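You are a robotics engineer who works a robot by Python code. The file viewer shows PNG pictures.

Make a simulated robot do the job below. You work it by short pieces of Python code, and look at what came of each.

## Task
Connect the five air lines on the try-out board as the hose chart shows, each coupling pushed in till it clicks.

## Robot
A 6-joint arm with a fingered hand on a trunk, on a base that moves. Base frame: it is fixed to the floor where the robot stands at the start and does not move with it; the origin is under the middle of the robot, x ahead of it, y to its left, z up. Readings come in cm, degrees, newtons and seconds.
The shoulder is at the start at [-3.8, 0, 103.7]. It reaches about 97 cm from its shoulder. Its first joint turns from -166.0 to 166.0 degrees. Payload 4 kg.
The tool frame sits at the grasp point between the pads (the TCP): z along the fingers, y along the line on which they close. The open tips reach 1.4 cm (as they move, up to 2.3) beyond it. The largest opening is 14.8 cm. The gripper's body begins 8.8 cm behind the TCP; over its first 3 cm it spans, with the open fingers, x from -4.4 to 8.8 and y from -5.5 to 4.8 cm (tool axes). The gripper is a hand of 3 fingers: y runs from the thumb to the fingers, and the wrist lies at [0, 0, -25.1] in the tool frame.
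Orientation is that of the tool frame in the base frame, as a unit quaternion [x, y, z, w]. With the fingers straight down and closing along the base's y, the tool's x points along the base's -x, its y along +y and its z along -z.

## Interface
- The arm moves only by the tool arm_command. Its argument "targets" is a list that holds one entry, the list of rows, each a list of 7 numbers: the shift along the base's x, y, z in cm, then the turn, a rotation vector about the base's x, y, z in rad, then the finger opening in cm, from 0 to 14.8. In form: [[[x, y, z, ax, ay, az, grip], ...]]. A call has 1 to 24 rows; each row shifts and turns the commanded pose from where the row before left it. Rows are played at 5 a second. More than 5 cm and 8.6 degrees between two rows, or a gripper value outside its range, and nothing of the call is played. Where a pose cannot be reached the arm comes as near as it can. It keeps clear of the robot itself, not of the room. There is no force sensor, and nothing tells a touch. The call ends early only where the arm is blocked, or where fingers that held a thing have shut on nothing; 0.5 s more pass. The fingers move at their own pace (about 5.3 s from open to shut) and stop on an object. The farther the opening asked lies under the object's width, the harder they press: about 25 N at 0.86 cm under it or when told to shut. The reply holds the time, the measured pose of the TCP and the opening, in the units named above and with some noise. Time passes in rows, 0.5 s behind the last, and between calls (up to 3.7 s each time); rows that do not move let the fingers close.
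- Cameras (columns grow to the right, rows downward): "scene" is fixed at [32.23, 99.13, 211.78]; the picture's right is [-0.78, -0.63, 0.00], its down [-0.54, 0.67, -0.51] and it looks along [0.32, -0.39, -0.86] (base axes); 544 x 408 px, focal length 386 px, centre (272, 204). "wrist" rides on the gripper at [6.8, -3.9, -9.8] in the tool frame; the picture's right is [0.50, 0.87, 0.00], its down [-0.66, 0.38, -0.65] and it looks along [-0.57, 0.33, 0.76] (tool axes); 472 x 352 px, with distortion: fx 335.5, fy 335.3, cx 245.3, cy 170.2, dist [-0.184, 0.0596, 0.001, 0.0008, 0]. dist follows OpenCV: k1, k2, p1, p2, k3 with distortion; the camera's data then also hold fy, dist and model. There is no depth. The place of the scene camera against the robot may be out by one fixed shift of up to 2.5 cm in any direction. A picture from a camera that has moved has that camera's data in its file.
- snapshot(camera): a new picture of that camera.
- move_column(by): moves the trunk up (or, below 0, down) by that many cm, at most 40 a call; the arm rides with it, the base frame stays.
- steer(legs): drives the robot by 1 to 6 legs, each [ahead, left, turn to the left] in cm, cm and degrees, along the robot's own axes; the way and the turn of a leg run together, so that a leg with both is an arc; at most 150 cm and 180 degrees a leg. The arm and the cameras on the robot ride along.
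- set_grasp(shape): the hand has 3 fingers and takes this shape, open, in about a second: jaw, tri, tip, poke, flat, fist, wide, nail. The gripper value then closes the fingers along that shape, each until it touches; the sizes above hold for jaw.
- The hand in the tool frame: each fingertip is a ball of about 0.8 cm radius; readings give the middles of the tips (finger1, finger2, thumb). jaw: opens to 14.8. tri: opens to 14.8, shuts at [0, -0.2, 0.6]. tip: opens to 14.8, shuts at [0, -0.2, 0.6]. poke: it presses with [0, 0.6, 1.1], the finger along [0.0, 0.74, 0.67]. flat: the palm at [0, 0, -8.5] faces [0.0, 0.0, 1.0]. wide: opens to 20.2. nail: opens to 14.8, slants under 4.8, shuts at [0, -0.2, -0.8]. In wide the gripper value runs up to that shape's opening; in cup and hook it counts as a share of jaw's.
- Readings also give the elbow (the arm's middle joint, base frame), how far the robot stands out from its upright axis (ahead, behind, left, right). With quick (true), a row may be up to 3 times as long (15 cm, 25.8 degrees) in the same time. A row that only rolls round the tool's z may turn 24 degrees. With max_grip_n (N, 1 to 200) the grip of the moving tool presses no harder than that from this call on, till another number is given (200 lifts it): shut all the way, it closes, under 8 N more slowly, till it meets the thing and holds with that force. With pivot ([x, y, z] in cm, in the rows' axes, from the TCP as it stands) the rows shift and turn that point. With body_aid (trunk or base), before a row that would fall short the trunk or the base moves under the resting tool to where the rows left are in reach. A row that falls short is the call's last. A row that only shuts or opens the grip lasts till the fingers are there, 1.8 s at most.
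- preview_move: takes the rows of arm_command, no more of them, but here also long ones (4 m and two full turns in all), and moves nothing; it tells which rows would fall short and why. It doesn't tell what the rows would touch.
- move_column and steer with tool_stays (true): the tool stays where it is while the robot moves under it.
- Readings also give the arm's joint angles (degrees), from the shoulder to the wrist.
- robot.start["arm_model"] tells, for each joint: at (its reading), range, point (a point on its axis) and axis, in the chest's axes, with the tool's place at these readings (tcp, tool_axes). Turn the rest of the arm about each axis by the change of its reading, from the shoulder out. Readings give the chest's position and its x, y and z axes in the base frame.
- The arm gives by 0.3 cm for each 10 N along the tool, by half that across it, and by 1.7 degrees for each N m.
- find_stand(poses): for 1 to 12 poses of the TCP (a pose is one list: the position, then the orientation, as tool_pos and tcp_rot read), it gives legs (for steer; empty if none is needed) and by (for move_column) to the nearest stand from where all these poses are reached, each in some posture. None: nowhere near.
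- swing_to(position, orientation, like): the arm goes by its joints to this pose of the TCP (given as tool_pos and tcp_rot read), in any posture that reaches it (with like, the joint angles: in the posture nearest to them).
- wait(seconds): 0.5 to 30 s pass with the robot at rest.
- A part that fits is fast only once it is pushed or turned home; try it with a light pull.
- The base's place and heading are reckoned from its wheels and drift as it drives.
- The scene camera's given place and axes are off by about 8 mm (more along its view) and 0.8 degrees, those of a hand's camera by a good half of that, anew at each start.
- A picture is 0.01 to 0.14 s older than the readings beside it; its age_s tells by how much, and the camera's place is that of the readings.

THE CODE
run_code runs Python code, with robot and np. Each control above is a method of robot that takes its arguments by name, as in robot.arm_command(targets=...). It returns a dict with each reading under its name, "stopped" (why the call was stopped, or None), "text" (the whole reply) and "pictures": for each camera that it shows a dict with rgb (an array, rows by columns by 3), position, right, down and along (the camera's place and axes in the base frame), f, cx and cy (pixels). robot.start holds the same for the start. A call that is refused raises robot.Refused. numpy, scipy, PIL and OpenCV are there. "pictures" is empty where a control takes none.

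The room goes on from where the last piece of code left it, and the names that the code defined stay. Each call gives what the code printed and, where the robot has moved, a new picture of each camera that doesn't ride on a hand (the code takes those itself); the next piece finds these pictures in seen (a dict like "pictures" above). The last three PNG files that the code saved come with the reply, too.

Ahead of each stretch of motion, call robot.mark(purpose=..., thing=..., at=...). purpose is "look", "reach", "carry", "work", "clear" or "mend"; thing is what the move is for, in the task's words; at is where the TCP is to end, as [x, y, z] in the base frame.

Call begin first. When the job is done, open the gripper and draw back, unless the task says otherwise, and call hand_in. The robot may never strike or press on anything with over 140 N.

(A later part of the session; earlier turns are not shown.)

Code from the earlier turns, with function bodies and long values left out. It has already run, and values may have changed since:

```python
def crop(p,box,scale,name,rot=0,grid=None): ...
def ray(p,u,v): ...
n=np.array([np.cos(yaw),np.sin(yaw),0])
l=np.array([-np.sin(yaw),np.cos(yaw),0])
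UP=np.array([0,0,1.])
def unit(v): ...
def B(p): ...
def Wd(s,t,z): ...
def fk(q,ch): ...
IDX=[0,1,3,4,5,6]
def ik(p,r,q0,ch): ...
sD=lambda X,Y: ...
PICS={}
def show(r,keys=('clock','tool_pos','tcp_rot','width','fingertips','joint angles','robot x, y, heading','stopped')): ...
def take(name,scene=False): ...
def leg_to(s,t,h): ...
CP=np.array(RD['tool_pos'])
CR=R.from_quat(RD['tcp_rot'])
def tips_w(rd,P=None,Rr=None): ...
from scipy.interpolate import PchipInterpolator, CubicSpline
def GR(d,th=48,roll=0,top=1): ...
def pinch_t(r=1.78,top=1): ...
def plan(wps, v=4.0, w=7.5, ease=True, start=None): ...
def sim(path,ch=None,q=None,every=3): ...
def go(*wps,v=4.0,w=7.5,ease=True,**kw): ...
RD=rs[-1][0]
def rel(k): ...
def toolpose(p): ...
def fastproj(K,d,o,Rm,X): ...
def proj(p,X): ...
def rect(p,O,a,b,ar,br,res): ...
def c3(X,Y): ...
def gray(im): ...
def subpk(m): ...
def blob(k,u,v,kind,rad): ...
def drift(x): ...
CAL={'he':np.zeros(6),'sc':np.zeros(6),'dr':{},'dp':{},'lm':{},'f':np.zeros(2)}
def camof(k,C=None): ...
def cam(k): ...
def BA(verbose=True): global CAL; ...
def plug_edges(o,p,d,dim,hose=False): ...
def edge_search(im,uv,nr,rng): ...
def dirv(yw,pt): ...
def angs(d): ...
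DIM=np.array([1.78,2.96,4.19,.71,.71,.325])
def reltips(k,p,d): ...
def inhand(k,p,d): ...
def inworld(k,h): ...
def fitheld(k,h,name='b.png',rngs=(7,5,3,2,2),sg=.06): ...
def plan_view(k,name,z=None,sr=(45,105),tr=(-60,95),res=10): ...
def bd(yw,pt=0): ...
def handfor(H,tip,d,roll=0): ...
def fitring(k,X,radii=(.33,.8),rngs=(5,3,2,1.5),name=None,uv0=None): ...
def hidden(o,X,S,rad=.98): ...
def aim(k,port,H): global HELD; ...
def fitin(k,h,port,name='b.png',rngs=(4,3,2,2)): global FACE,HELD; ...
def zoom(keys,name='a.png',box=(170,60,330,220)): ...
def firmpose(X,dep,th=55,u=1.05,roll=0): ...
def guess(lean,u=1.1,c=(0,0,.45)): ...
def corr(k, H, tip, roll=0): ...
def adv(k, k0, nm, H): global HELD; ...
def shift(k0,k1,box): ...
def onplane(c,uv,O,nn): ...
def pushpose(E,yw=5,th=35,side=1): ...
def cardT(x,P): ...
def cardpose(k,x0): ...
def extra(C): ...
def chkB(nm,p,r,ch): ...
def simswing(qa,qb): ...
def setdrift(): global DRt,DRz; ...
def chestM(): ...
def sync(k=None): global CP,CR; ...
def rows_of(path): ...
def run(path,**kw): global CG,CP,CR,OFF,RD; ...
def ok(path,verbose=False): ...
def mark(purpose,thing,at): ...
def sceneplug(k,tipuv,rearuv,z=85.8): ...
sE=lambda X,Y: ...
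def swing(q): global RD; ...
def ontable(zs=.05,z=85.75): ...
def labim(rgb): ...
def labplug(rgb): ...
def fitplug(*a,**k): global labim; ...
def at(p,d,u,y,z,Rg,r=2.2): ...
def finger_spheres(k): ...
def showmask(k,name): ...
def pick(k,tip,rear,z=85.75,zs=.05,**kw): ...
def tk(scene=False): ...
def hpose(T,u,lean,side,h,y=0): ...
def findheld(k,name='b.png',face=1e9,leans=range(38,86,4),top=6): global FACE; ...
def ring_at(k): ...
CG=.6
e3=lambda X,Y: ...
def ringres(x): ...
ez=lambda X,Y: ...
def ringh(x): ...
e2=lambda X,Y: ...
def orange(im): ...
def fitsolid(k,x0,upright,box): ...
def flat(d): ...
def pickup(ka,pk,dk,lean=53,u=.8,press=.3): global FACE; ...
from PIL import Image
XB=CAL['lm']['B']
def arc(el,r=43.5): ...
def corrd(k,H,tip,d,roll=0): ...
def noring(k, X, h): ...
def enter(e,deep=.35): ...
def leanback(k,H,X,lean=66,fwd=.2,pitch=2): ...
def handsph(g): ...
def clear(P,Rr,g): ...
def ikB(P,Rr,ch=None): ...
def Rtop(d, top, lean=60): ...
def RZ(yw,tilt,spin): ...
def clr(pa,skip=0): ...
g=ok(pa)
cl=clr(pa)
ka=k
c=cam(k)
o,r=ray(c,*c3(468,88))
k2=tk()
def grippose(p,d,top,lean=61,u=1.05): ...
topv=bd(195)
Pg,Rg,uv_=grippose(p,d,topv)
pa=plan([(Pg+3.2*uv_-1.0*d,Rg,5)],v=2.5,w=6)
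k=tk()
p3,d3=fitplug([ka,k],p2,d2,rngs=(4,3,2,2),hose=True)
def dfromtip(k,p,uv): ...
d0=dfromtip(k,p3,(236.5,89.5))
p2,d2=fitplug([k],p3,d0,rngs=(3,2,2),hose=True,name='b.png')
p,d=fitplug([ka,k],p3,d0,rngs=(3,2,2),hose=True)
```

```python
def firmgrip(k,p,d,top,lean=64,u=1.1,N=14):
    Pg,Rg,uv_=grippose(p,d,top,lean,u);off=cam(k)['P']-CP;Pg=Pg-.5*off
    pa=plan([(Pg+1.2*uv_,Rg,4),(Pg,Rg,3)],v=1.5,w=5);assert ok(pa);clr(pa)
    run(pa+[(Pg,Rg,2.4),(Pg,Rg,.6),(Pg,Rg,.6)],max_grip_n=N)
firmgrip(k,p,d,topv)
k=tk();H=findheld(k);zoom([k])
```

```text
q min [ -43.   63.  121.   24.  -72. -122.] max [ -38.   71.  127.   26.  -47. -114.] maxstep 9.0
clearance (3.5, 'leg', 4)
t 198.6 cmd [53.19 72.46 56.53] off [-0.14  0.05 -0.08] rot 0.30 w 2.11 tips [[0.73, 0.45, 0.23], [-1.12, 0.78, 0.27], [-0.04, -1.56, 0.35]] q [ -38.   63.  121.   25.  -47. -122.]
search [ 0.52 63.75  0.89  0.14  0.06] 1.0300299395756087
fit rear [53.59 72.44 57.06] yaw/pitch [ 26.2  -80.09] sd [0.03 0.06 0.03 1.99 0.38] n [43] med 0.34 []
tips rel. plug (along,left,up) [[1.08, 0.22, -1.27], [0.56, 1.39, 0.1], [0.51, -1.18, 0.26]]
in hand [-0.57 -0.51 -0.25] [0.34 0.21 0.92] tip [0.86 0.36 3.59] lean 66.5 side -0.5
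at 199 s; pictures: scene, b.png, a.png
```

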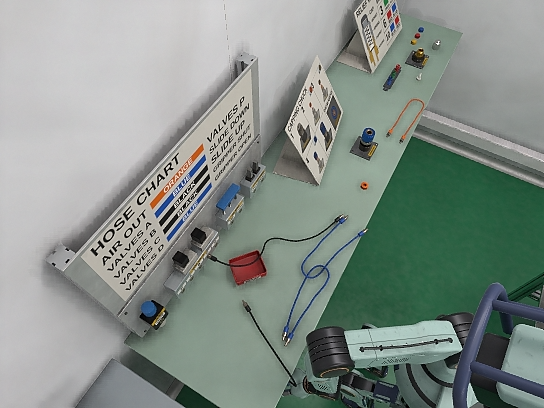

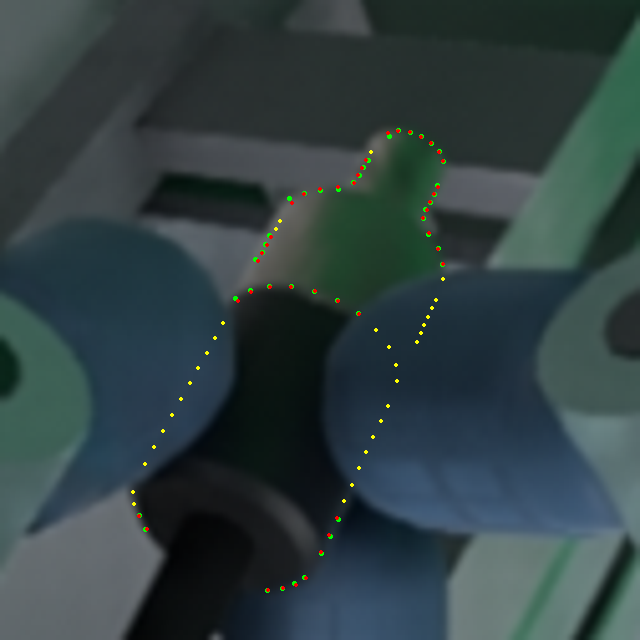

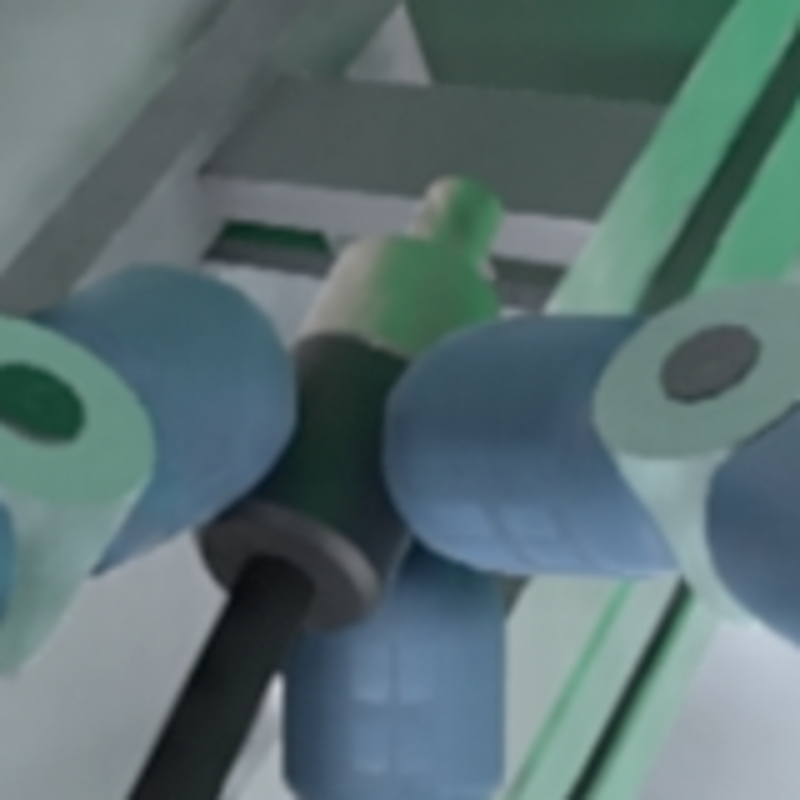

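```python
for kk in PICS:
    if kk[0]=='w' and kk[-1]!='n' and PICS[kk]['rd']['width']<2.5: print(kk,PICS[kk]['rd']['clock'],B(PICS[kk]['rd']['tool_pos']).round(1),PICS[kk]['rd']['width'],PICS[kk]['rd']['fingertips'])
k1=k;k=tk();H=fitheld(k,H,rngs=(3,2,2),name=None);zoom([k1,k]);print(PICS[k]['rd']['clock'],PICS[k]['rd']['fingertips'])
```

```text
w6 14.4 [ 83.1 -28.7  87. ] 1.58 [[0.22, 0.17, -0.06], [-0.71, 1.04, 0.37], [-0.01, -1.2, 0.33]]
w9 18.5 [ 83.1 -28.6  87. ] 1.51 [[0.82, 0.48, 0.34], [-1.32, 0.84, 0.52], [0.0, -1.52, 0.54]]
w10 20.0 [ 82.1 -27.   89.6] 1.51 [[0.82, 0.48, 0.34], [-1.32, 0.84, 0.52], [0.0, -1.52, 0.54]]
w11 22.8 [ 75.9 -19.9 118.2] 1.5 [[0.82, 0.48, 0.34], [-1.24, 0.84, 0.51], [-0.01, -1.43, 0.59]]
w12 31.3 [ 68.   8. 140.] 1.56 [[0.87, 0.38, 0.3], [-1.24, 0.84, 0.51], [-0.05, -1.35, 0.42]]
w13 36.9 [ 81.7  57.2 101.1] 1.55 [[0.87, 0.38, 0.3], [-1.27, 0.72, 0.59], [-0.05, -1.35, 0.42]]
w14 43.1 [86.9 56.2 95.2] 1.59 [[0.87, 0.38, 0.3], [-1.15, 0.78, 0.51], [-0.06, -1.54, 0.43]]
w15 44.5 [88.7 56.2 95.4] 1.5 [[0.75, 0.48, 0.31], [-1.43, 0.63, 0.55], [0.02, -1.47, 0.58]]
w16 45.7 [89.  56.1 95.7] 1.41 [[0.67, 0.37, 0.16], [-1.21, 0.55, 0.48], [0.0, -1.04, 0.32]]
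w18 49.9 [87.8 56.  94.8] 1.67 [[1.06, 0.57, 0.43], [-1.13, 0.78, 0.48], [0.1, -1.38, 0.5]]
w19 50.5 [88.1 56.2 94.8] 1.59 [[1.01, 0.59, 0.36], [-1.36, 0.62, 0.43], [0.02, -1.32, 0.5]]
w20 51.5 [87.2 56.1 94.4] 1.42 [[1.01, 0.55, 0.38], [-1.36, 0.62, 0.43], [0.03, -1.39, 0.56]]
w21 52.8 [86.9 56.5 94.8] 1.49 [[1.03, 0.62, 0.46], [-1.36, 0.62, 0.43], [0.02, -1.37, 0.49]]
w22 53.7 [87.6 56.1 94.8] 1.45 [[1.16, 0.62, 0.35], [-1.36, 0.62, 0.43], [0.02, -1.37, 0.49]]
w23 55.0 [88.2 56.5 94.6] 1.55 [[1.16, 0.62, 0.35], [-1.36, 0.62, 0.43], [-0.03, -1.37, 0.52]]
w24 56.2 [88.4 56.3 94.6] 1.52 [[0.95, 0.49, 0.39], [-1.29, 0.59, 0.51], [-0.03, -1.37, 0.52]]
w25 57.1 [88.7 56.5 94.6] 1.63 [[0.95, 0.49, 0.39], [-1.41, 0.5, 0.47], [-0.06, -1.36, 0.52]]
w26 58.0 [89.1 56.4 94.8] 1.7 [[0.95, 0.49, 0.39], [-1.41, 0.5, 0.47], [-0.06, -1.36, 0.52]]
w27 58.9 [89.4 56.4 94.8] 1.71 [[1.03, 0.47, 0.42], [-1.48, 0.47, 0.34], [-0.06, -1.36, 0.52]]
w28 60.0 [89.1 56.4 94.6] 1.58 [[0.98, 0.56, 0.47], [-1.28, 0.72, 0.48], [-0.02, -1.28, 0.45]]
w41 89.5 [54.8 21.9 86.8] 1.63 [[0.67, 0.3, 0.26], [-1.08, 0.92, 0.45], [0.05, -1.48, 0.53]]
w42 92.3 [55.  22.2 88.9] 1.5 [[0.67, 0.42, 0.45], [-1.25, 0.86, 0.42], [0.0, -1.63, 0.48]]
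w43 92.8 [55.  22.2 88.9] 1.58 [[0.61, 0.47, 0.33], [-1.13, 0.85, 0.48], [-0.02, -1.53, 0.54]]
w44 96.0 [74.9 20.2 90.8] 0.56 [[0.85, 0.51, 0.62], [-1.03, 0.56, 0.62], [0.0, -1.17, 0.55]]
w47 103.4 [62.3 41.5 87.4] 1.51 [[1.0, 0.58, 0.37], [-1.39, 0.84, 0.58], [0.01, -1.23, 0.5]]
w48 104.6 [62.3 41.7 90.4] 1.5 [[1.0, 0.58, 0.37], [-1.43, 0.97, 0.59], [0.01, -1.23, 0.5]]
w55 126.0 [65.5 74.3 86.7] 1.6 [[0.77, 0.45, 0.33], [-0.93, 1.0, 0.5], [-0.02, -1.32, 0.41]]
w56 127.1 [65.4 74.7 88.3] 1.39 [[0.73, 0.44, 0.33], [-0.89, 0.5, 0.44], [-0.07, -1.27, 0.49]]
w59 131.7 [65.3 74.6 88.9] 1.71 [[1.08, 0.6, 0.35], [-1.31, 0.84, 0.57], [0.01, -1.63, 0.64]]
w60 136.2 [ 47.6  78.  140. ] 1.64 [[0.97, 0.56, 0.32], [-1.24, 0.9, 0.57], [0.01, -1.63, 0.64]]
w61 136.2 [ 47.6  78.  140. ] 1.64 [[0.97, 0.56, 0.32], [-1.24, 0.9, 0.57], [0.01, -1.63, 0.64]]
w62 136.2 [ 47.6  78.  140. ] 1.64 [[0.97, 0.56, 0.32], [-1.24, 0.9, 0.57], [0.01, -1.63, 0.64]]
w63 162.3 [85.3 60.8 97.9] 1.52 [[1.08, 0.54, 0.35], [-1.29, 0.72, 0.59], [0.04, -1.58, 0.59]]
w64 165.5 [87.3 60.9 95. ] 1.53 [[1.08, 0.54, 0.35], [-1.29, 0.72, 0.59], [-0.07, -1.47, 0.64]]
w65 167.5 [88.2 60.8 95. ] 1.6 [[1.08, 0.54, 0.35], [-1.42, 0.71, 0.63], [-0.07, -1.47, 0.64]]
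w66 169.6 [88.2 60.7 95.4] 1.26 [[1.22, 0.72, 0.47], [-1.35, 0.69, 0.63], [-0.06, -1.4, 0.59]]
w67 169.6 [88.2 60.7 95.4] 1.26 [[1.22, 0.72, 0.47], [-1.35, 0.69, 0.63], [-0.06, -1.4, 0.59]]
w68 169.6 [88.2 60.7 95.4] 1.26 [[1.22, 0.72, 0.47], [-1.35, 0.69, 0.63], [-0.06, -1.4, 0.59]]
w73 198.6 [52.9 72.5 56.4] 2.11 [[0.73, 0.45, 0.23], [-1.12, 0.78, 0.27], [-0.04, -1.56, 0.35]]
fit rear [53.57 72.4  57.08] yaw/pitch [ 27.11 -79.77] sd [0.03 0.06 0.03 2.02 0.41] n [45] med 0.5 []
tips rel. plug (along,left,up) [[1.1, 0.26, -1.24], [0.59, 1.41, 0.15], [0.54, -1.16, 0.28]]
in hand [-0.54 -0.53 -0.29] [0.34 0.21 0.92] tip [0.87 0.34 3.56] lean 66.8 side -0.7
198.6 [[0.73, 0.45, 0.23], [-1.12, 0.78, 0.27], [-0.04, -1.56, 0.35]]
at 199 s; pictures: a.png
```

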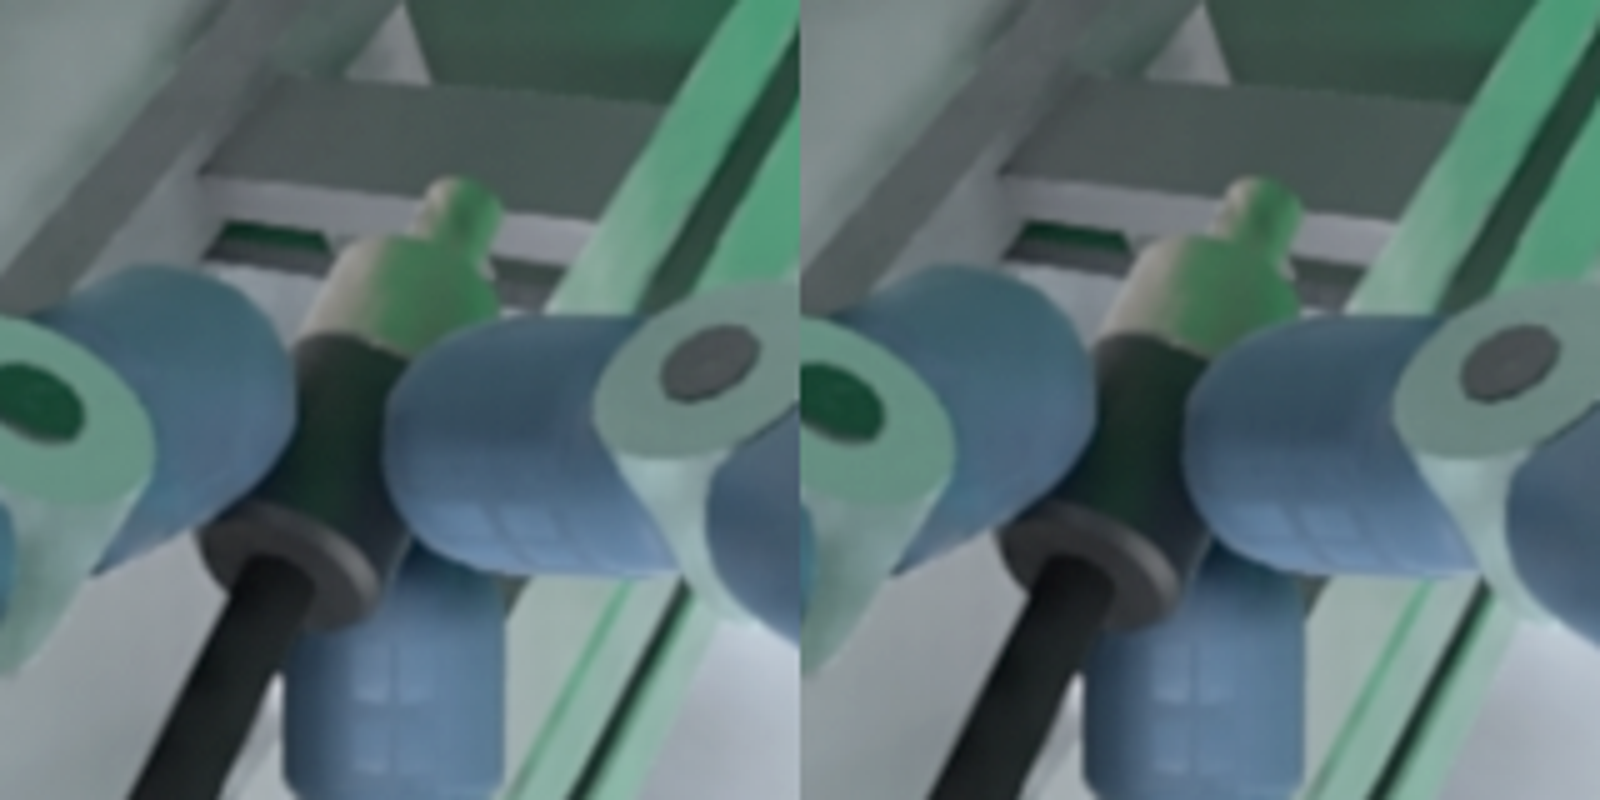

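```python
p,d=inworld(k,H);uv_=unit(topv-d*(topv@d));P1=CP-.75*uv_+.3*d
run([(CP,CR,2.8),((CP+P1)/2,CR,2.8),(P1,CR,2.8),(P1,CR,2.8),(P1,CR,2.2),(P1,CR,.8),(P1,CR,.8)],max_grip_n=14)
k1=k;k=tk();H=findheld(k);zoom([k1,k])
```

```text
t 201.3 cmd [53.95 72.66 56.36] off [-0.03 -0.02 -0.07] rot 0.33 w 2.06 tips [[1.1, 0.61, 0.26], [-1.12, 0.78, 0.27], [0.0, -1.34, 0.37]] q [ -38.   64.  119.   25.  -46. -122.]
search [ 1.04 70.43 -0.3   0.47  0.04] 1.0109128374415508
fit rear [53.74 72.35 57.33] yaw/pitch [ 30.83 -72.75] sd [0.03 0.06 0.03 1.12 0.38] n [44] med 0.42 []
tips rel. plug (along,left,up) [[1.7, 0.25, -1.19], [1.24, 1.33, 0.7], [1.22, -1.07, 0.56]]
in hand [-0.23 -0.37 -1.03] [0.22 0.17 0.96] tip [0.71 0.35 2.99] lean 73.6 side -2.2
at 201 s; pictures: scene, b.png, a.png
```

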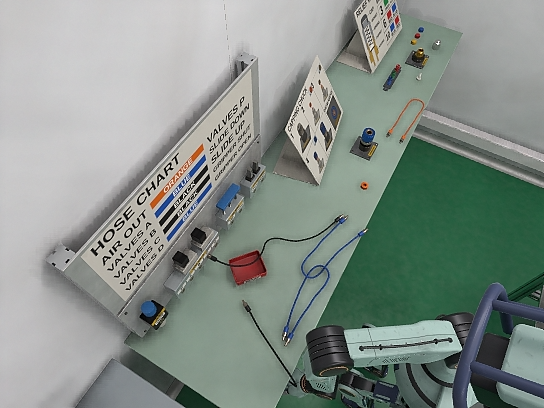

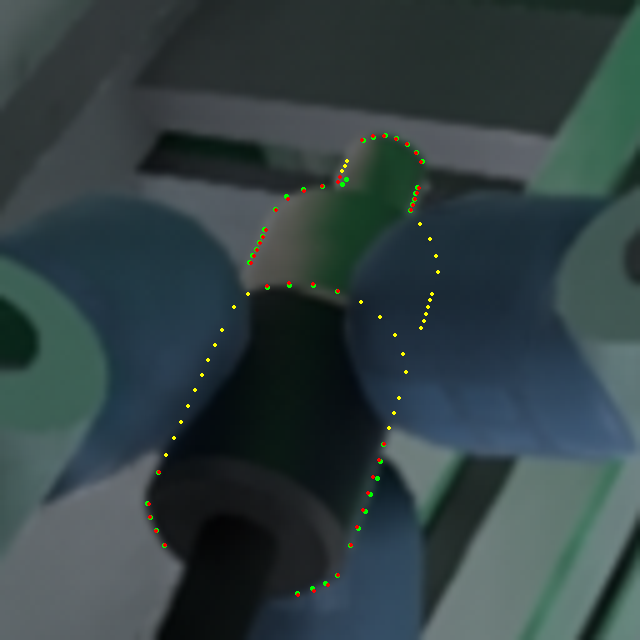

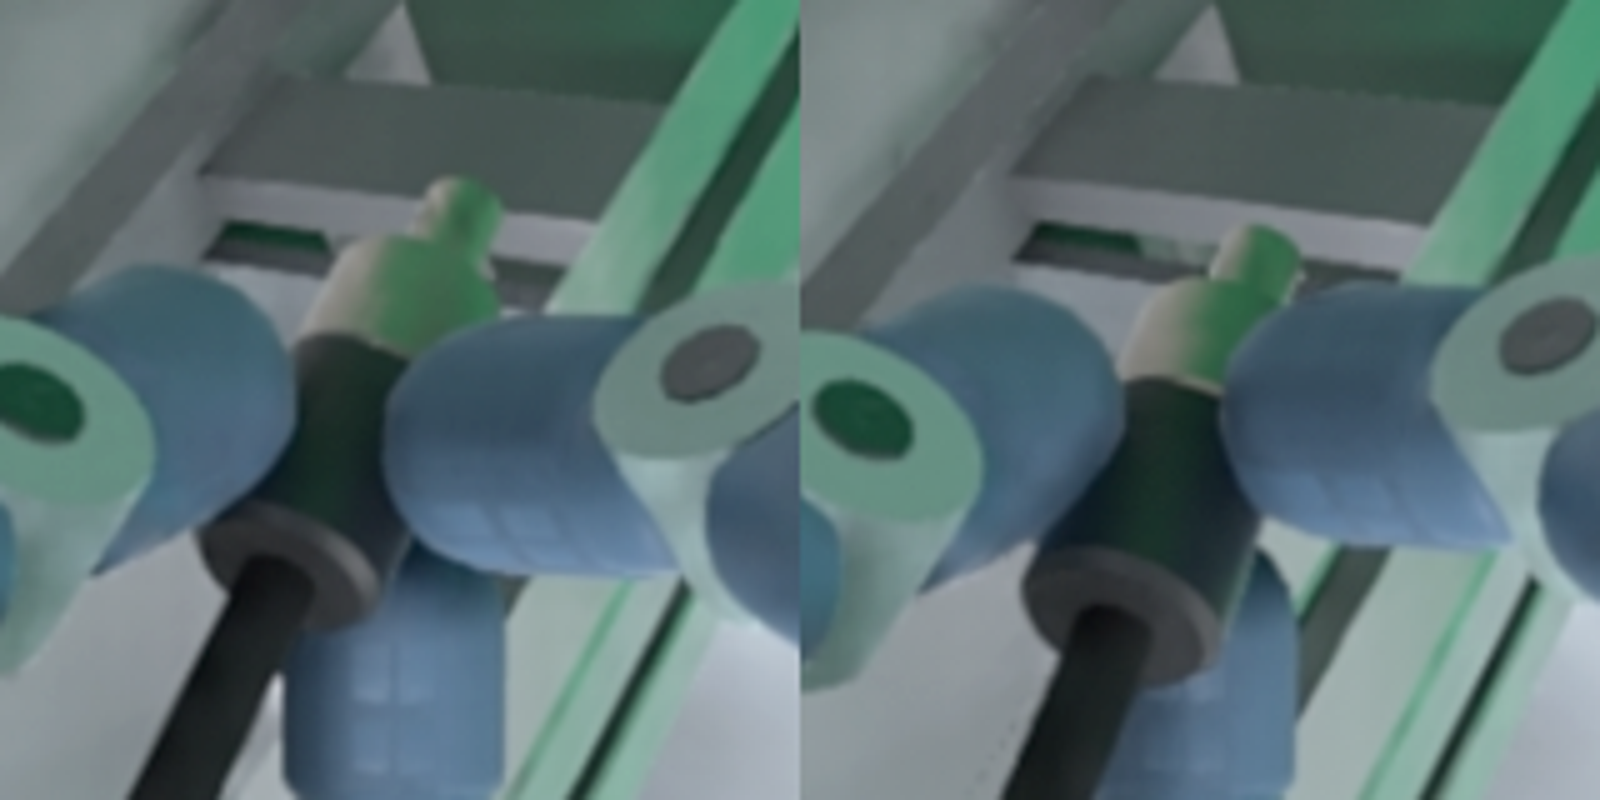

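```python
LE=73
wps=[(Wd(45,75,66),RZ(8,32,-175),None),(Wd(43.5,76,82),RZ(25,28,-140),None),(Wd(45,79,100),RZ(60,40,-75),None),(Wd(47,84,120),RZ(88,72,-20),None),(Wd(47,85,133),GR(bd(95,24),LE),None),(Wd(46,85,139),GR(bd(95,34),LE),None)]
pa=plan(wps[:4],v=4,w=8,ease=True);pa=plan(wps,v=3.6,w=7.5);print(len(pa));g=ok(pa,True);cl=clr(pa);assert g and cl>1.5
mark('carry','black hose to VALVES B',XB-3*n);run(pa)
k=tk(True);H=fitheld(k,H,rngs=(4,3,2,2))
crop(cam('S'+k),(200,240,420,408),5,'s.png',grid=20)
```

```text
29
q min [ -55.  -14.  114.   25.  -75. -261.] max [ -25.   64.  144.  291.   -4. -110.] maxstep 63.0
would fall short: row 12, 13, 14, 15, 16, 17, 18, 19, 20, 21, 22, 23, 24 (row 12: joint 6 at its end (1 is at the shoulder); short by 2.1 cm and 5.0 degrees; another posture of the arm reaches the last pose; with body_aid the robot looks for a place from which the rows are in reach)
2 tcp [48. 74. 61.] q [ -48.   57.  129.   35.  -48. -115.] wr [35. 72. 82.] el [ 41.  71. 117.]  
5 tcp [44. 75. 71.] q [ -55.   39.  138.   47.  -39. -110.] wr [32. 73. 93.] el [ 35.  68. 127.]  
8 tcp [44. 76. 81.] q [ -55.   18.  143.   61.  -25. -116.] wr [ 33.  71. 104.] el [ 30.  59. 136.]  
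11 tcp [44. 77. 91.] q [ -50.   -1.  143.   86.   -8. -131.] wr [ 35.  68. 113.] el [ 24.  49. 140.]  
13 tcp [45. 79. 98.] q [ -46.   -9.  140.  188.   -5. -224.] wr [ 37.  66. 118.] el [ 21.  45. 141.] LIMIT [4, 6] 
14 tcp [ 45.  79. 101.] q [ -45.  -12.  139.  218.   -9. -248.] wr [ 37.  65. 120.] el [ 20.  44. 141.] LIMIT [4, 6] 
15 tcp [ 45.  80. 103.] q [ -41.  -13.  136.  231.  -17. -259.] wr [ 39.  64. 122.] el [ 19.  43. 141.] LIMIT [4, 6] 
16 tcp [ 46.  81. 106.] q [ -38.  -14.  133.  238.  -25. -261.] wr [ 41.  63. 123.] el [ 18.  43. 141.] LIMIT [4, 6] 
17 tcp [ 46.  81. 109.] q [ -35.  -14.  130.  243.  -32. -261.] wr [ 42.  62. 124.] el [ 18.  44. 141.] LIMIT [4, 6] 
18 tcp [ 46.  82. 111.] q [ -33.  -14.  128.  248.  -38. -260.] wr [ 43.  62. 126.] el [ 18.  44. 141.] LIMIT [4, 6] 
19 tcp [ 47.  83. 114.] q [ -31.  -13.  126.  253.  -44. -259.] wr [ 45.  61. 126.] el [ 18.  44. 141.] LIMIT [4, 6] 
20 tcp [ 47.  83. 117.] q [ -29.  -13.  124.  257.  -49. -256.] wr [ 46.  61. 127.] el [ 18.  44. 141.] LIMIT [4, 6] 
21 tcp [ 47.  84. 120.] q [ -28.  -13.  123.  262.  -53. -254.] wr [ 46.  60. 128.] el [ 18.  44. 141.] LIMIT [4, 6] 
22 tcp [ 47.  84. 122.] q [ -27.  -12.  121.  266.  -59. -251.] wr [ 47.  60. 128.] el [ 19.  45. 141.] LIMIT [4, 6] 
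23 tcp [ 47.  85. 125.] q [ -26.  -11.  119.  270.  -64. -248.] wr [ 48.  60. 129.] el [ 19.  45. 141.] LIMIT [4, 6] 
24 tcp [ 47.  85. 128.] q [ -25.  -11.  118.  274.  -68. -244.] wr [ 49.  60. 129.] el [ 19.  45. 141.] LIMIT [4, 6] 
25 tcp [ 47.  85. 131.] q [ -26.  -10.  116.  279.  -71. -241.] wr [ 49.  60. 130.] el [ 20.  45. 141.] LIMIT [4, 6] 
26 tcp [ 47.  85. 135.] q [ -26.  -10.  115.  284.  -74. -239.] wr [ 49.  60. 130.] el [ 20.  45. 141.] LIMIT [4, 6] 
27 tcp [ 46.  85. 137.] q [ -28.  -11.  115.  288.  -74. -239.] wr [ 48.  61. 131.] el [ 19.  45. 141.] LIMIT [4, 6] 
28 tcp [ 46.  85. 139.] q [ -28.  -12.  114.  291.  -75. -239.] wr [ 48.  61. 132.] el [ 19.  45. 141.] LIMIT [4, 6] 
clearance (3.7, 'leg', 0)
Traceback (most recent call last):
  File "code105", line 3, in <module>
    pa=plan(wps[:4],v=4,w=8,ease=True);pa=plan(wps,v=3.6,w=7.5);print(len(pa));g=ok(pa,True);cl=clr(pa);assert g and cl>1.5
                                                                                                               ^^^^^^^^^^^^
AssertionError
at 201 s; pictures: scene
```

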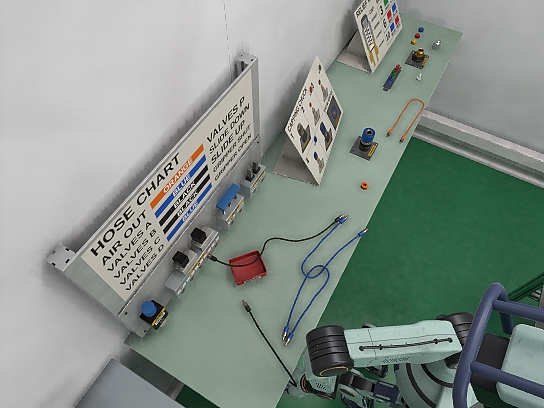

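```python
def planq(wps,v=4.0,w=7.5,jq=14):
    ch=chestM();Q=[ik(CP,CR,RD['joint angles'],ch)[0]];G=[CG]
    for x in wps:
        if len(x)==2: q,g=x
        else:
            q=ikB(x[0],x[1],ch);g=x[2]
            if len(x)>3 and x[3]=='A': q=q+np.array([0,0,0,0,180,0,180]);q[5]*=-1;q=(q+180)%360-180
        Q.append(np.array(q,float));G.append(G[-1] if g is None else g)
    Q=np.array(Q);print(Q[:,IDX].round(0).tolist());F=[fk(q,ch) for q in Q]
    dist=lambda a,b,dq:max(np.linalg.norm(a[0]-b[0])/v,np.degrees((a[1]*b[1].inv()).magnitude())/w,np.abs(dq).max()/jq,1e-6)
    T=np.r_[0,np.cumsum([dist(F[i],F[i+1],Q[i+1]-Q[i]) for i in range(len(Q)-1)])];fq=PchipInterpolator(T,Q)
    u=np.linspace(0,T[-1],400);qq=fq(u);ff=[fk(q,ch) for q in qq];S=np.r_[0,np.cumsum([dist(ff[i],ff[i+1],qq[i+1]-qq[i]) for i in range(399)])]
    N=max(4,int(np.ceil(S[-1]+1.5)));sp=np.ones(N);sp[0]=sp[-1]=.45;sp[1]=sp[-2]=.8;t=np.clip(np.interp(np.cumsum(sp)/sp.sum()*S[-1],S,u),0,T[-1])
    return [(*fk(fq(x),ch)[:2],G[min(max(np.searchsorted(T,x-1e-6),1),len(G)-1)]) for x in t]
wps=[(Wd(45,75,66),RZ(8,32,-175),None),(Wd(44,77,83),RZ(25,36,-140),None),(Wd(47,84,116),RZ(80,72,-30),None),(Wd(46,85,139),GR(bd(95,34),LE),None)]
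pa=planq(wps,v=3.6,w=7.5);print(len(pa));g=ok(pa,True);cl=clr(pa);assert g and cl>1.5
mark('carry','black hose to VALVES B',XB-3*n);run(pa)
k=tk(True);H=fitheld(k,H,rngs=(4,3,2,2))
crop(cam('S'+k),(200,240,420,408),5,'s.png',grid=20)
```

```text
[[-37.0, 63.0, 119.0, 24.0, -46.0, -122.0], [-54.0, 49.0, 134.0, 46.0, -45.0, -114.0], [-58.0, 18.0, 146.0, 52.0, -34.0, -104.0], [-31.0, -14.0, 131.0, -85.0, -44.0, 86.0], [-28.0, -12.0, 114.0, -69.0, -75.0, 121.0]]
34
q min [ -58.  -14.  114.  -85.  -75. -122.] max [-28.  64. 146.  52. -34. 121.] maxstep 14.0
2 tcp [48. 74. 61.] q [ -48.   57.  128.   38.  -46. -118.] wr [35. 72. 82.] el [ 40.  72. 116.]  
5 tcp [44. 75. 71.] q [ -56.   41.  138.   48.  -42. -112.] wr [31. 73. 92.] el [ 35.  69. 126.]  
8 tcp [44. 76. 81.] q [ -58.   21.  145.   52.  -35. -106.] wr [ 31.  71. 102.] el [ 30.  61. 135.] LIMIT [3] 
9 tcp [45. 77. 84.] q [ -58.   16.  146.   51.  -34. -103.] wr [ 31.  71. 104.] el [ 29.  58. 137.] LIMIT [3] 
10 tcp [46. 79. 87.] q [-57.  13. 145.  48. -34. -96.] wr [ 31.  70. 106.] el [ 28.  57. 138.] LIMIT [3] 
11 tcp [47. 80. 90.] q [-56.  10. 145.  42. -34. -88.] wr [ 32.  70. 107.] el [ 28.  55. 138.] LIMIT [3] 
14 tcp [50. 84. 98.] q [-52.   3. 144.  18. -35. -58.] wr [ 34.  68. 111.] el [ 26.  51. 140.]  
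17 tcp [ 50.  86. 107.] q [-46.  -4. 141. -13. -36. -20.] wr [ 37.  66. 115.] el [ 23.  47. 140.]  
20 tcp [ 48.  87. 112.] q [-40.  -9. 138. -46. -38.  21.] wr [ 39.  64. 118.] el [ 21.  45. 141.]  
23 tcp [ 46.  85. 114.] q [-34. -13. 135. -75. -41.  62.] wr [ 41.  61. 121.] el [ 19.  44. 141.]  
26 tcp [ 47.  84. 118.] q [-30. -14. 129. -84. -46.  93.] wr [ 44.  60. 125.] el [ 18.  44. 141.]  
29 tcp [ 47.  86. 128.] q [-29. -13. 122. -80. -60. 111.] wr [ 46.  61. 128.] el [ 18.  44. 141.]  
32 tcp [ 46.  85. 137.] q [-28. -12. 115. -71. -73. 120.] wr [ 48.  61. 131.] el [ 19.  45. 141.]  
33 tcp [ 46.  85. 139.] q [-28. -12. 114. -69. -75. 121.] wr [ 48.  61. 132.] el [ 19.  45. 141.]  
clearance (3.6, 'leg', 0)
t 205.2 cmd [ 50.22  85.56 104.26] off [-0.04  0.02 -0.05] rot 0.15 w 1.97 tips [[1.1, 0.61, 0.26], [-1.08, 0.52, 0.33], [0.0, -1.34, 0.37]] q [-49.  -2. 142.  -2. -36. -34.]
t 209.2 cmd [ 46.  85. 139.] off [0.07 0.03 0.08] rot 0.19 w 1.94 tips [[1.1, 0.61, 0.26], [-1.08, 0.52, 0.33], [0.0, -1.34, 0.37]] q [-29. -12. 114. -69. -74. 120.]
fit rear [ 45.86  84.24 138.34] yaw/pitch [99.07 34.56] sd [0.03 0.07 0.02 0.49 0.41] n [46] med 0.49 []
tips rel. plug (along,left,up) [[1.68, -0.19, 1.26], [1.24, -1.14, -0.66], [1.12, 1.0, -0.56]]
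in hand [-0.25 -0.46 -0.95] [0.22 0.21 0.95] tip [0.68 0.43 3.03] lean 72.0 side -4.2
at 211 s; pictures: scene, b.png, s.png
```

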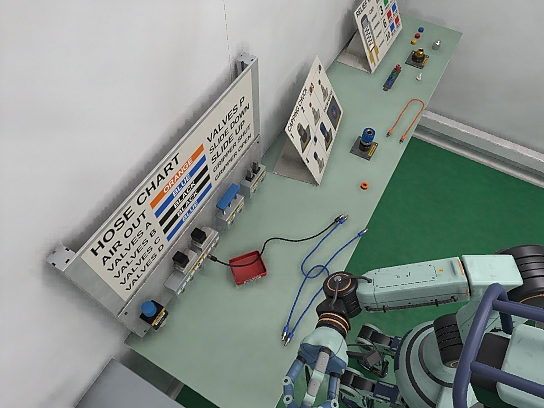

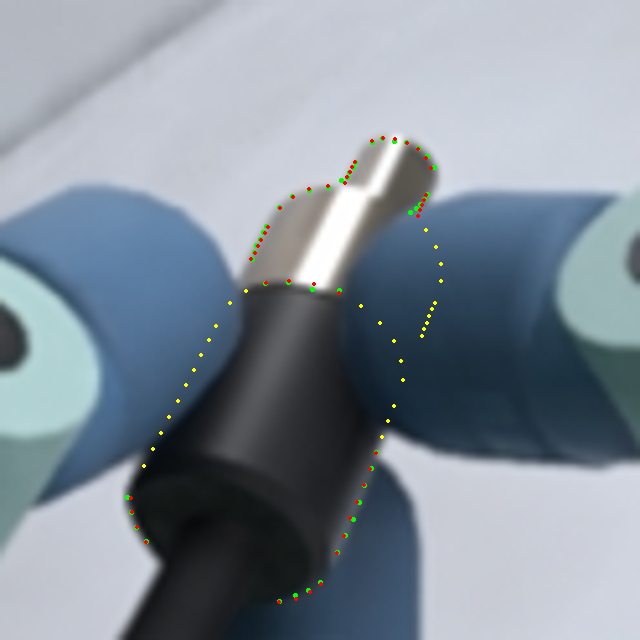

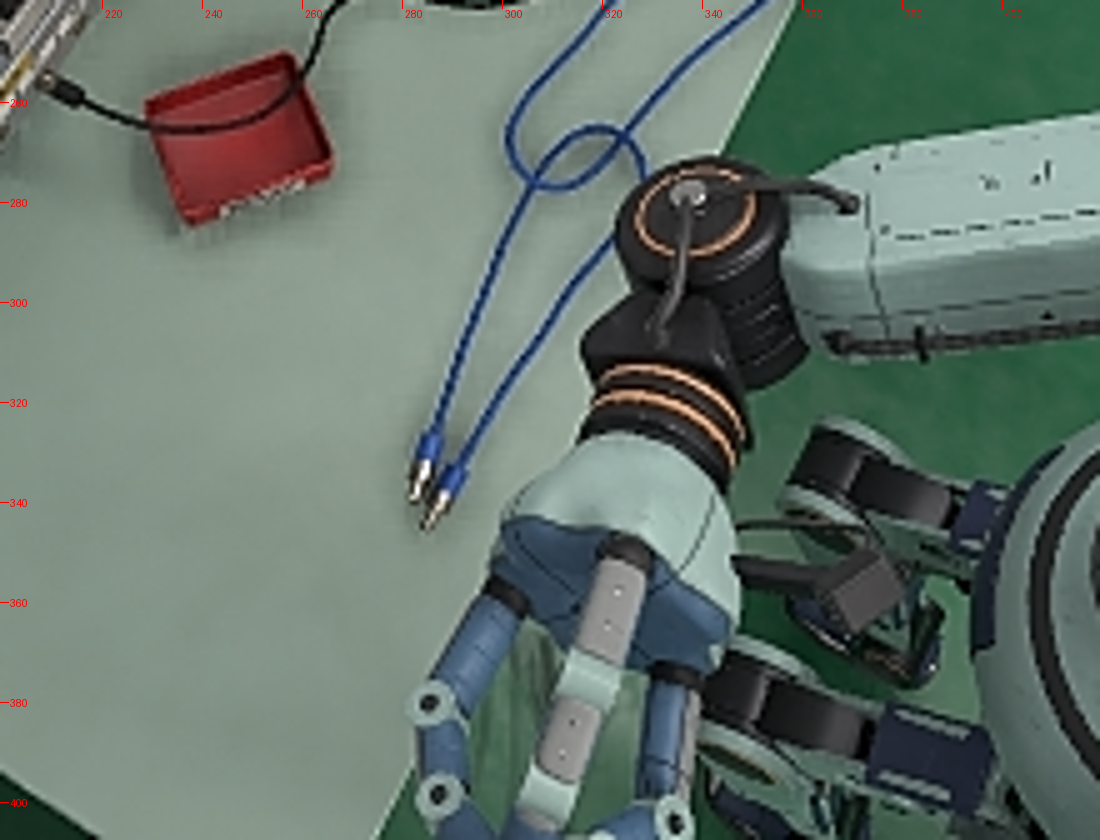

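```python
Pend,Rend=handfor(H,XB-2.5*n+1.0*UP,n);print(B(Pend));LE=72
wps=[(Wd(44.5,84,132),GR(bd(95,30),LE),None),(Wd(46,82,125),GR(bd(88,24),LE),None),(Wd(58,78,123),GR(bd(62,20),LE),None),(Wd(70,70.5,118),GR(bd(32,16),LE),None),(Wd(79,64,109),GR(bd(8,10),LE),None),(Wd(83.5,61,99.5),GR(bd(0,3),LE),None),(Pend,Rend,None)]
pa=plan(wps,v=3,w=6.5);print(len(pa));assert ok(pa);clr(pa);run(pa)
k=tk(True);ka=k;FACE=1e9;H=fitheld(k,H,rngs=(4,3,2,2))
Image.fromarray(cam(k)['rgb']).resize((944,704),Image.BICUBIC).save('w.png')
crop(cam('S'+k),(130,190,400,408),4,'s.png');e,X=aim(k,XB,H)
```

```text
[85.65 60.43 95.29]
27
q min [-29. -14. 109. -72. -76.  43.] max [-15.  29. 133.  25. -42. 120.] maxstep 9.0
clearance (3.7, 'blocks', 26)
t 217.8 cmd [ 66.04  73.25 120.15] off [ 0.11 -0.09 -0.26] rot 0.20 w 1.74 tips [[1.09, 0.54, 0.43], [-1.03, 0.62, 0.4], [0.06, -1.52, 0.57]] q [-19.  -7. 130. -34. -46.  82.]
t 221.1 cmd [85.65 60.43 95.29] off [-0.09 -0.01 -0.25] rot 0.06 w 1.79 tips [[1.09, 0.54, 0.43], [-0.94, 0.63, 0.27], [0.06, -1.52, 0.57]] q [-15.  29. 109.  16. -43.  49.]
fit rear [84.58 60.69 94.91] yaw/pitch [ 7.09 -0.87] sd [0.05 0.03 0.04 0.36 0.35] n [45] med 0.16 []
tips rel. plug (along,left,up) [[1.76, -0.09, 1.21], [1.24, -1.25, -0.38], [1.2, 1.12, -0.68]]
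in hand [-0.2  -0.54 -0.89] [0.19 0.24 0.95] tip [0.6  0.47 3.1 ] lean 72.2 side -6.5
ring w77 [91.28 60.67 94.16] [0.52 0.87] 64 0.11 [262.47  85.15]
port - tip [ 2.51  0.14 -0.68] dir [ 1.   -0.04 -0.01]
at 222 s; pictures: scene, b.png, w.png, s.png
```

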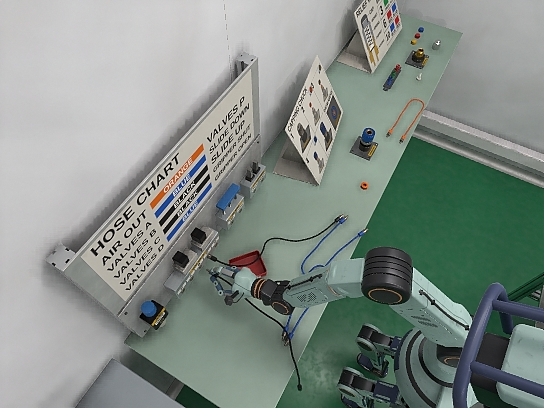

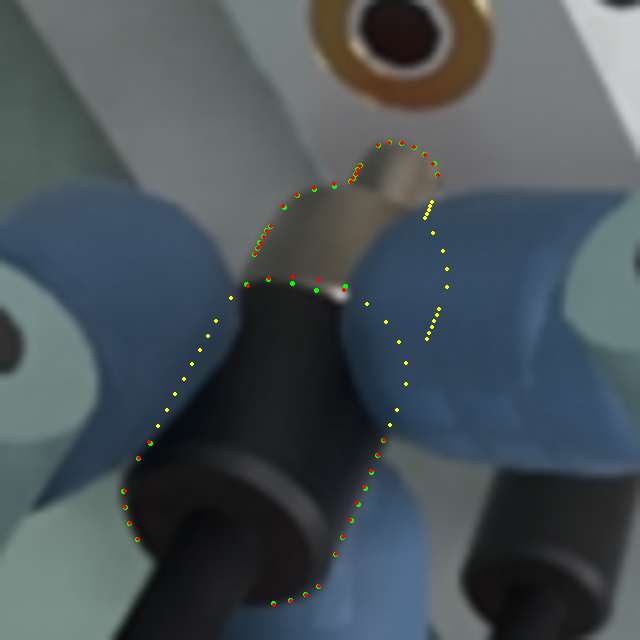

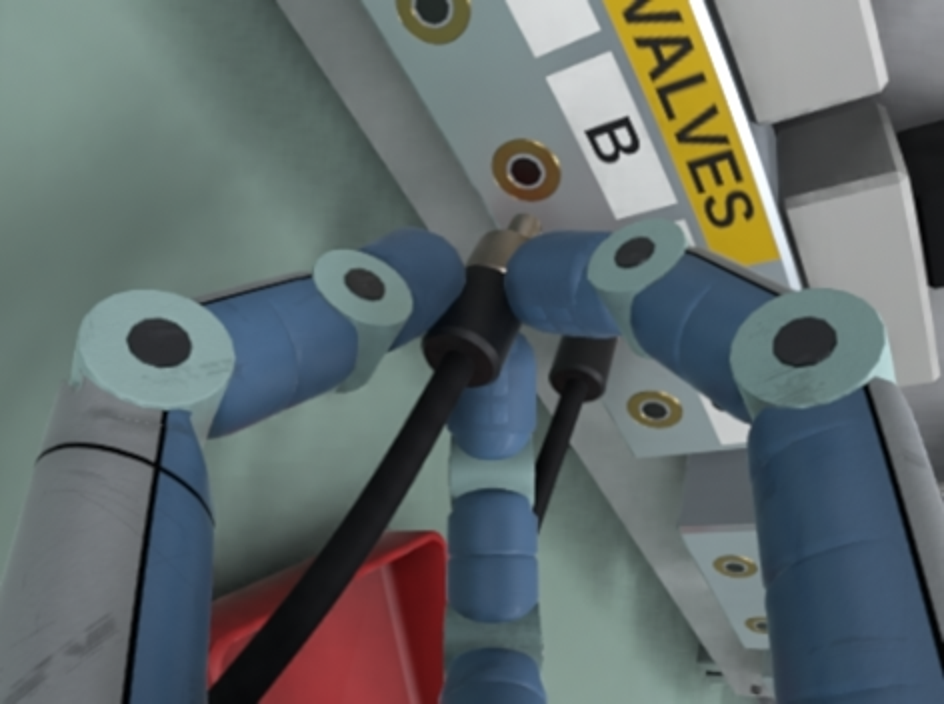

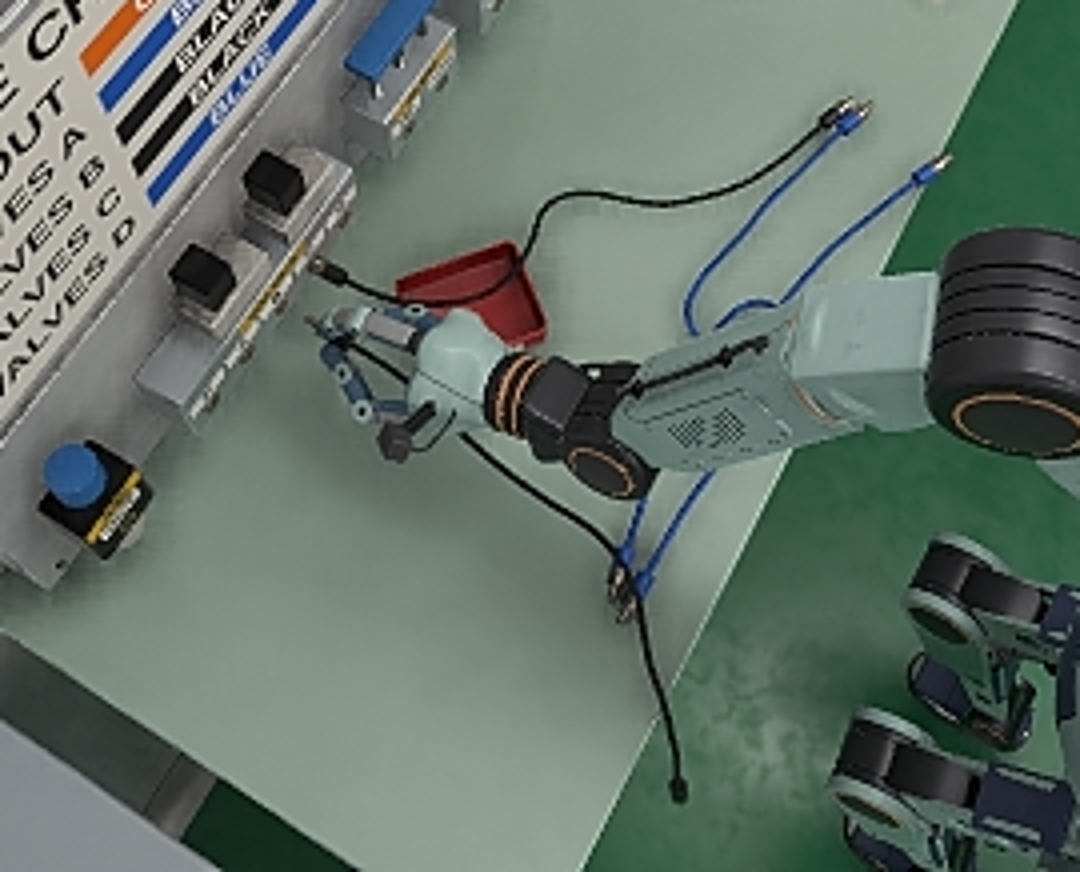

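```python
def nbclear(k,H,X,roll,nbs):
    c=cam(k);P1,R1=handfor(H,X+1.19*n,n,roll);Q=P1+(R1*c['Rt'].inv()).apply(np.array(finger_spheres(k))-c['P']);o=[]
    for nm in nbs:
        Y=CAL['lm'][nm];o.append((round(min(np.linalg.norm(Q-(Y-a*n),axis=1).min() for a in np.linspace(0,2.7,8))-1.71,2),round(min(np.linalg.norm(Q-(Y-a*n-.03*(a-3)**2*UP),axis=1).min() for a in np.linspace(3,9,12))-1.3,2)))
    return o,round(Q[:,2].min()-1.1,1)
rs={r:nbclear(k,H,XB,r,['C']) for r in(-25,-12,0,12,25)};print(rs);roll=max(rs,key=lambda r:rs[r][0][0][1])
def topoint(k,H,X,roll,gap=.9):
    P1,R1=corr(k,H,X-gap*n,roll);pa=plan([(P1,R1,None)],v=1.0,w=6);assert ok(pa);run(pa)
topoint(k,H,X,roll)
k=tk();kb=k;e,X=aim(k,XB,H);FACE=1e9;H2=fitheld(noring(k,X,H),H,rngs=(2,2,1.5));e2,X=aim(k,XB,H2);zoom([k])
```

```text
{-25: ([(np.float64(-0.05), np.float64(-0.1))], np.float64(90.8)), -12: ([(np.float64(-0.3), np.float64(-1.04))], np.float64(91.4)), 0: ([(np.float64(-0.08), np.float64(-1.18))], np.float64(92.1)), 12: ([(np.float64(0.45), np.float64(-1.17))], np.float64(91.3)), 25: ([(np.float64(1.13), np.float64(-0.91))], np.float64(90.4))}
q min [-17.  29. 104.  16. -43.  15.] max [-15.  32. 109.  28. -42.  49.] maxstep 8.0
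t 223.9 cmd [87.27 60.54 94.65] off [ 0.01 -0.01 -0.13] rot 0.22 w 1.8 tips [[1.18, 0.45, 0.3], [-1.12, 0.51, 0.31], [0.06, -1.52, 0.57]] q [-17.  32. 104.  28. -43.  15.]
ring w78 [91.28 60.65 94.17] [0.51 0.87] 45 0.18 [265.1  103.06]
port - tip [ 0.79 -0.   -0.09] dir [ 1. -0.  0.]
fit rear [86.33 60.57 94.2 ] yaw/pitch [10.1   0.53] sd [0.06 0.05 0.03 0.52 0.27] n [42] med 0.55 []
tips rel. plug (along,left,up) [[1.62, 0.62, 1.19], [1.16, -1.31, 0.02], [1.18, 0.8, -1.04]]
in hand [-0.29 -0.52 -0.84] [0.21 0.24 0.95] tip [0.58 0.47 3.14] lean 71.7 side -5.7
ring w78 [91.28 60.65 94.17] [0.51 0.87] 45 0.18 [265.1  103.06]
port - tip [ 0.76  0.02 -0.07] dir [1.   0.01 0.01]
at 224 s; pictures: scene, b.png, a.png
```

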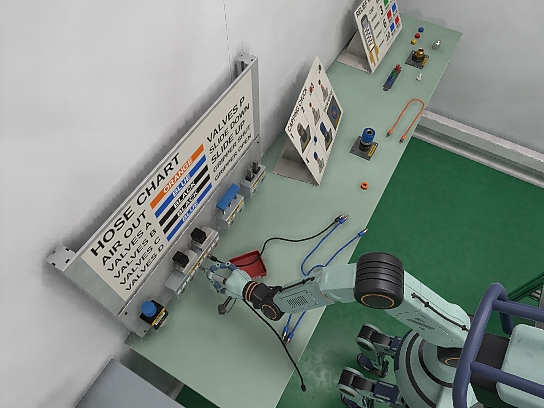

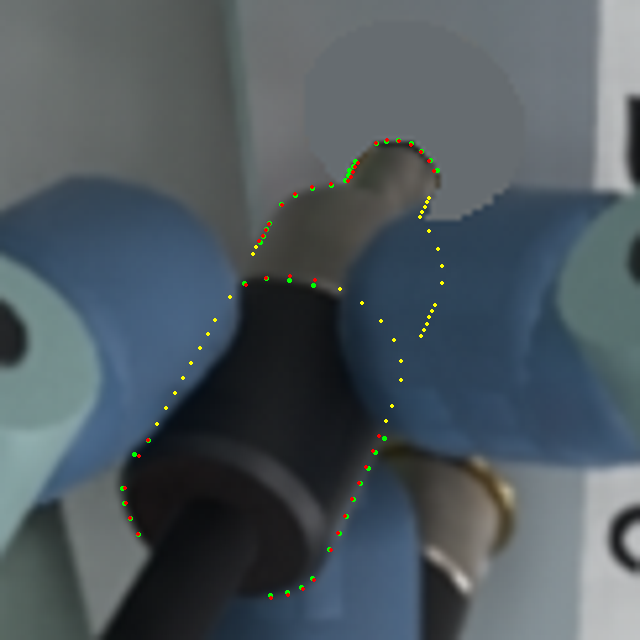

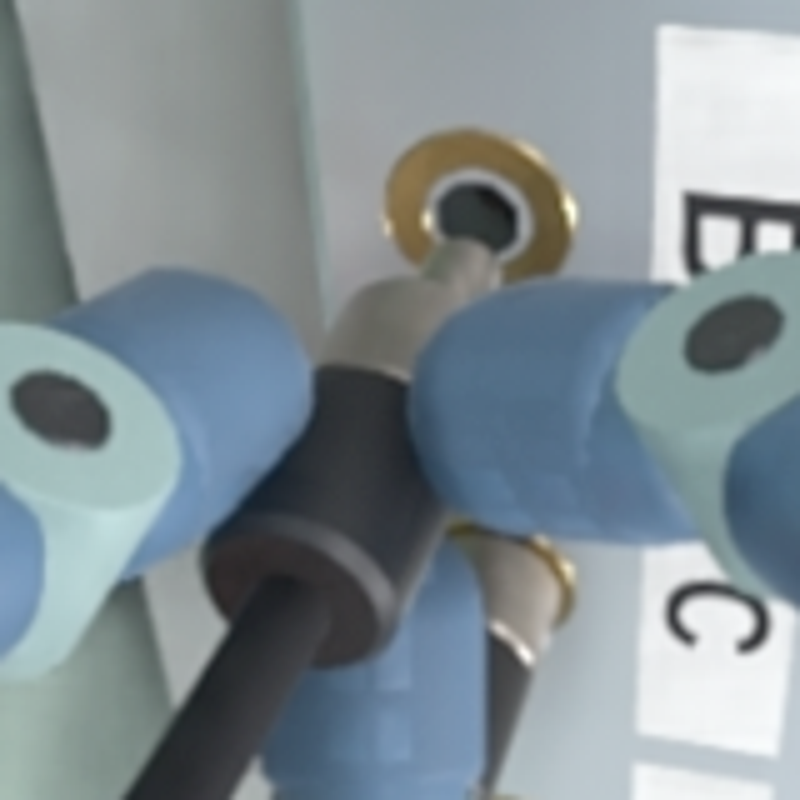

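```python
H=H2;e=e2
def push(e,to=2.1):
    global PF
    lat=e-(e@n)*n;P0=CP.copy();PF=P0+e
    run([(P0+lat+.4*(e@n)*n,CR,CG)]+[(PF+a*n,CR,CG) for a in [-.15,.1,.35]+list(np.linspace(.7,to,5))+[to]])
mark('work','black hose into VALVES B',CP+e+1.2*n);push(e)
k=tk();kc=k;zoom([kb,k]);Hp,dep=fitin(k,H,XB)
```

```text
t 226.0 cmd [90.12 60.55 94.58] off [-0.62  0.02  0.07] rot 0.30 w 1.93 tips [[1.07, 0.35, 0.29], [-1.09, 0.49, 0.2], [0.06, -1.52, 0.57]] q [-17.  34.  99.  29. -39.  13.]
ring w79 [91.28 60.59 94.26] [0.51 0.89] 5 0.25 [250.2  134.59]
fit rear [88.17 61.04 94.4 ] yaw/pitch [ 0.3  -3.38] sd [0.07 0.07 0.04 1.82 1.08] n [22] med 0.48 []
tips rel. plug (along,left,up) [[1.82, 0.54, 1.11], [1.7, -1.38, 0.1], [1.53, 0.69, -1.01]]
DEPTH 1.02 rear rel. port [-3.11  0.45  0.14]
at 227 s; pictures: scene, a.png, b.png
```

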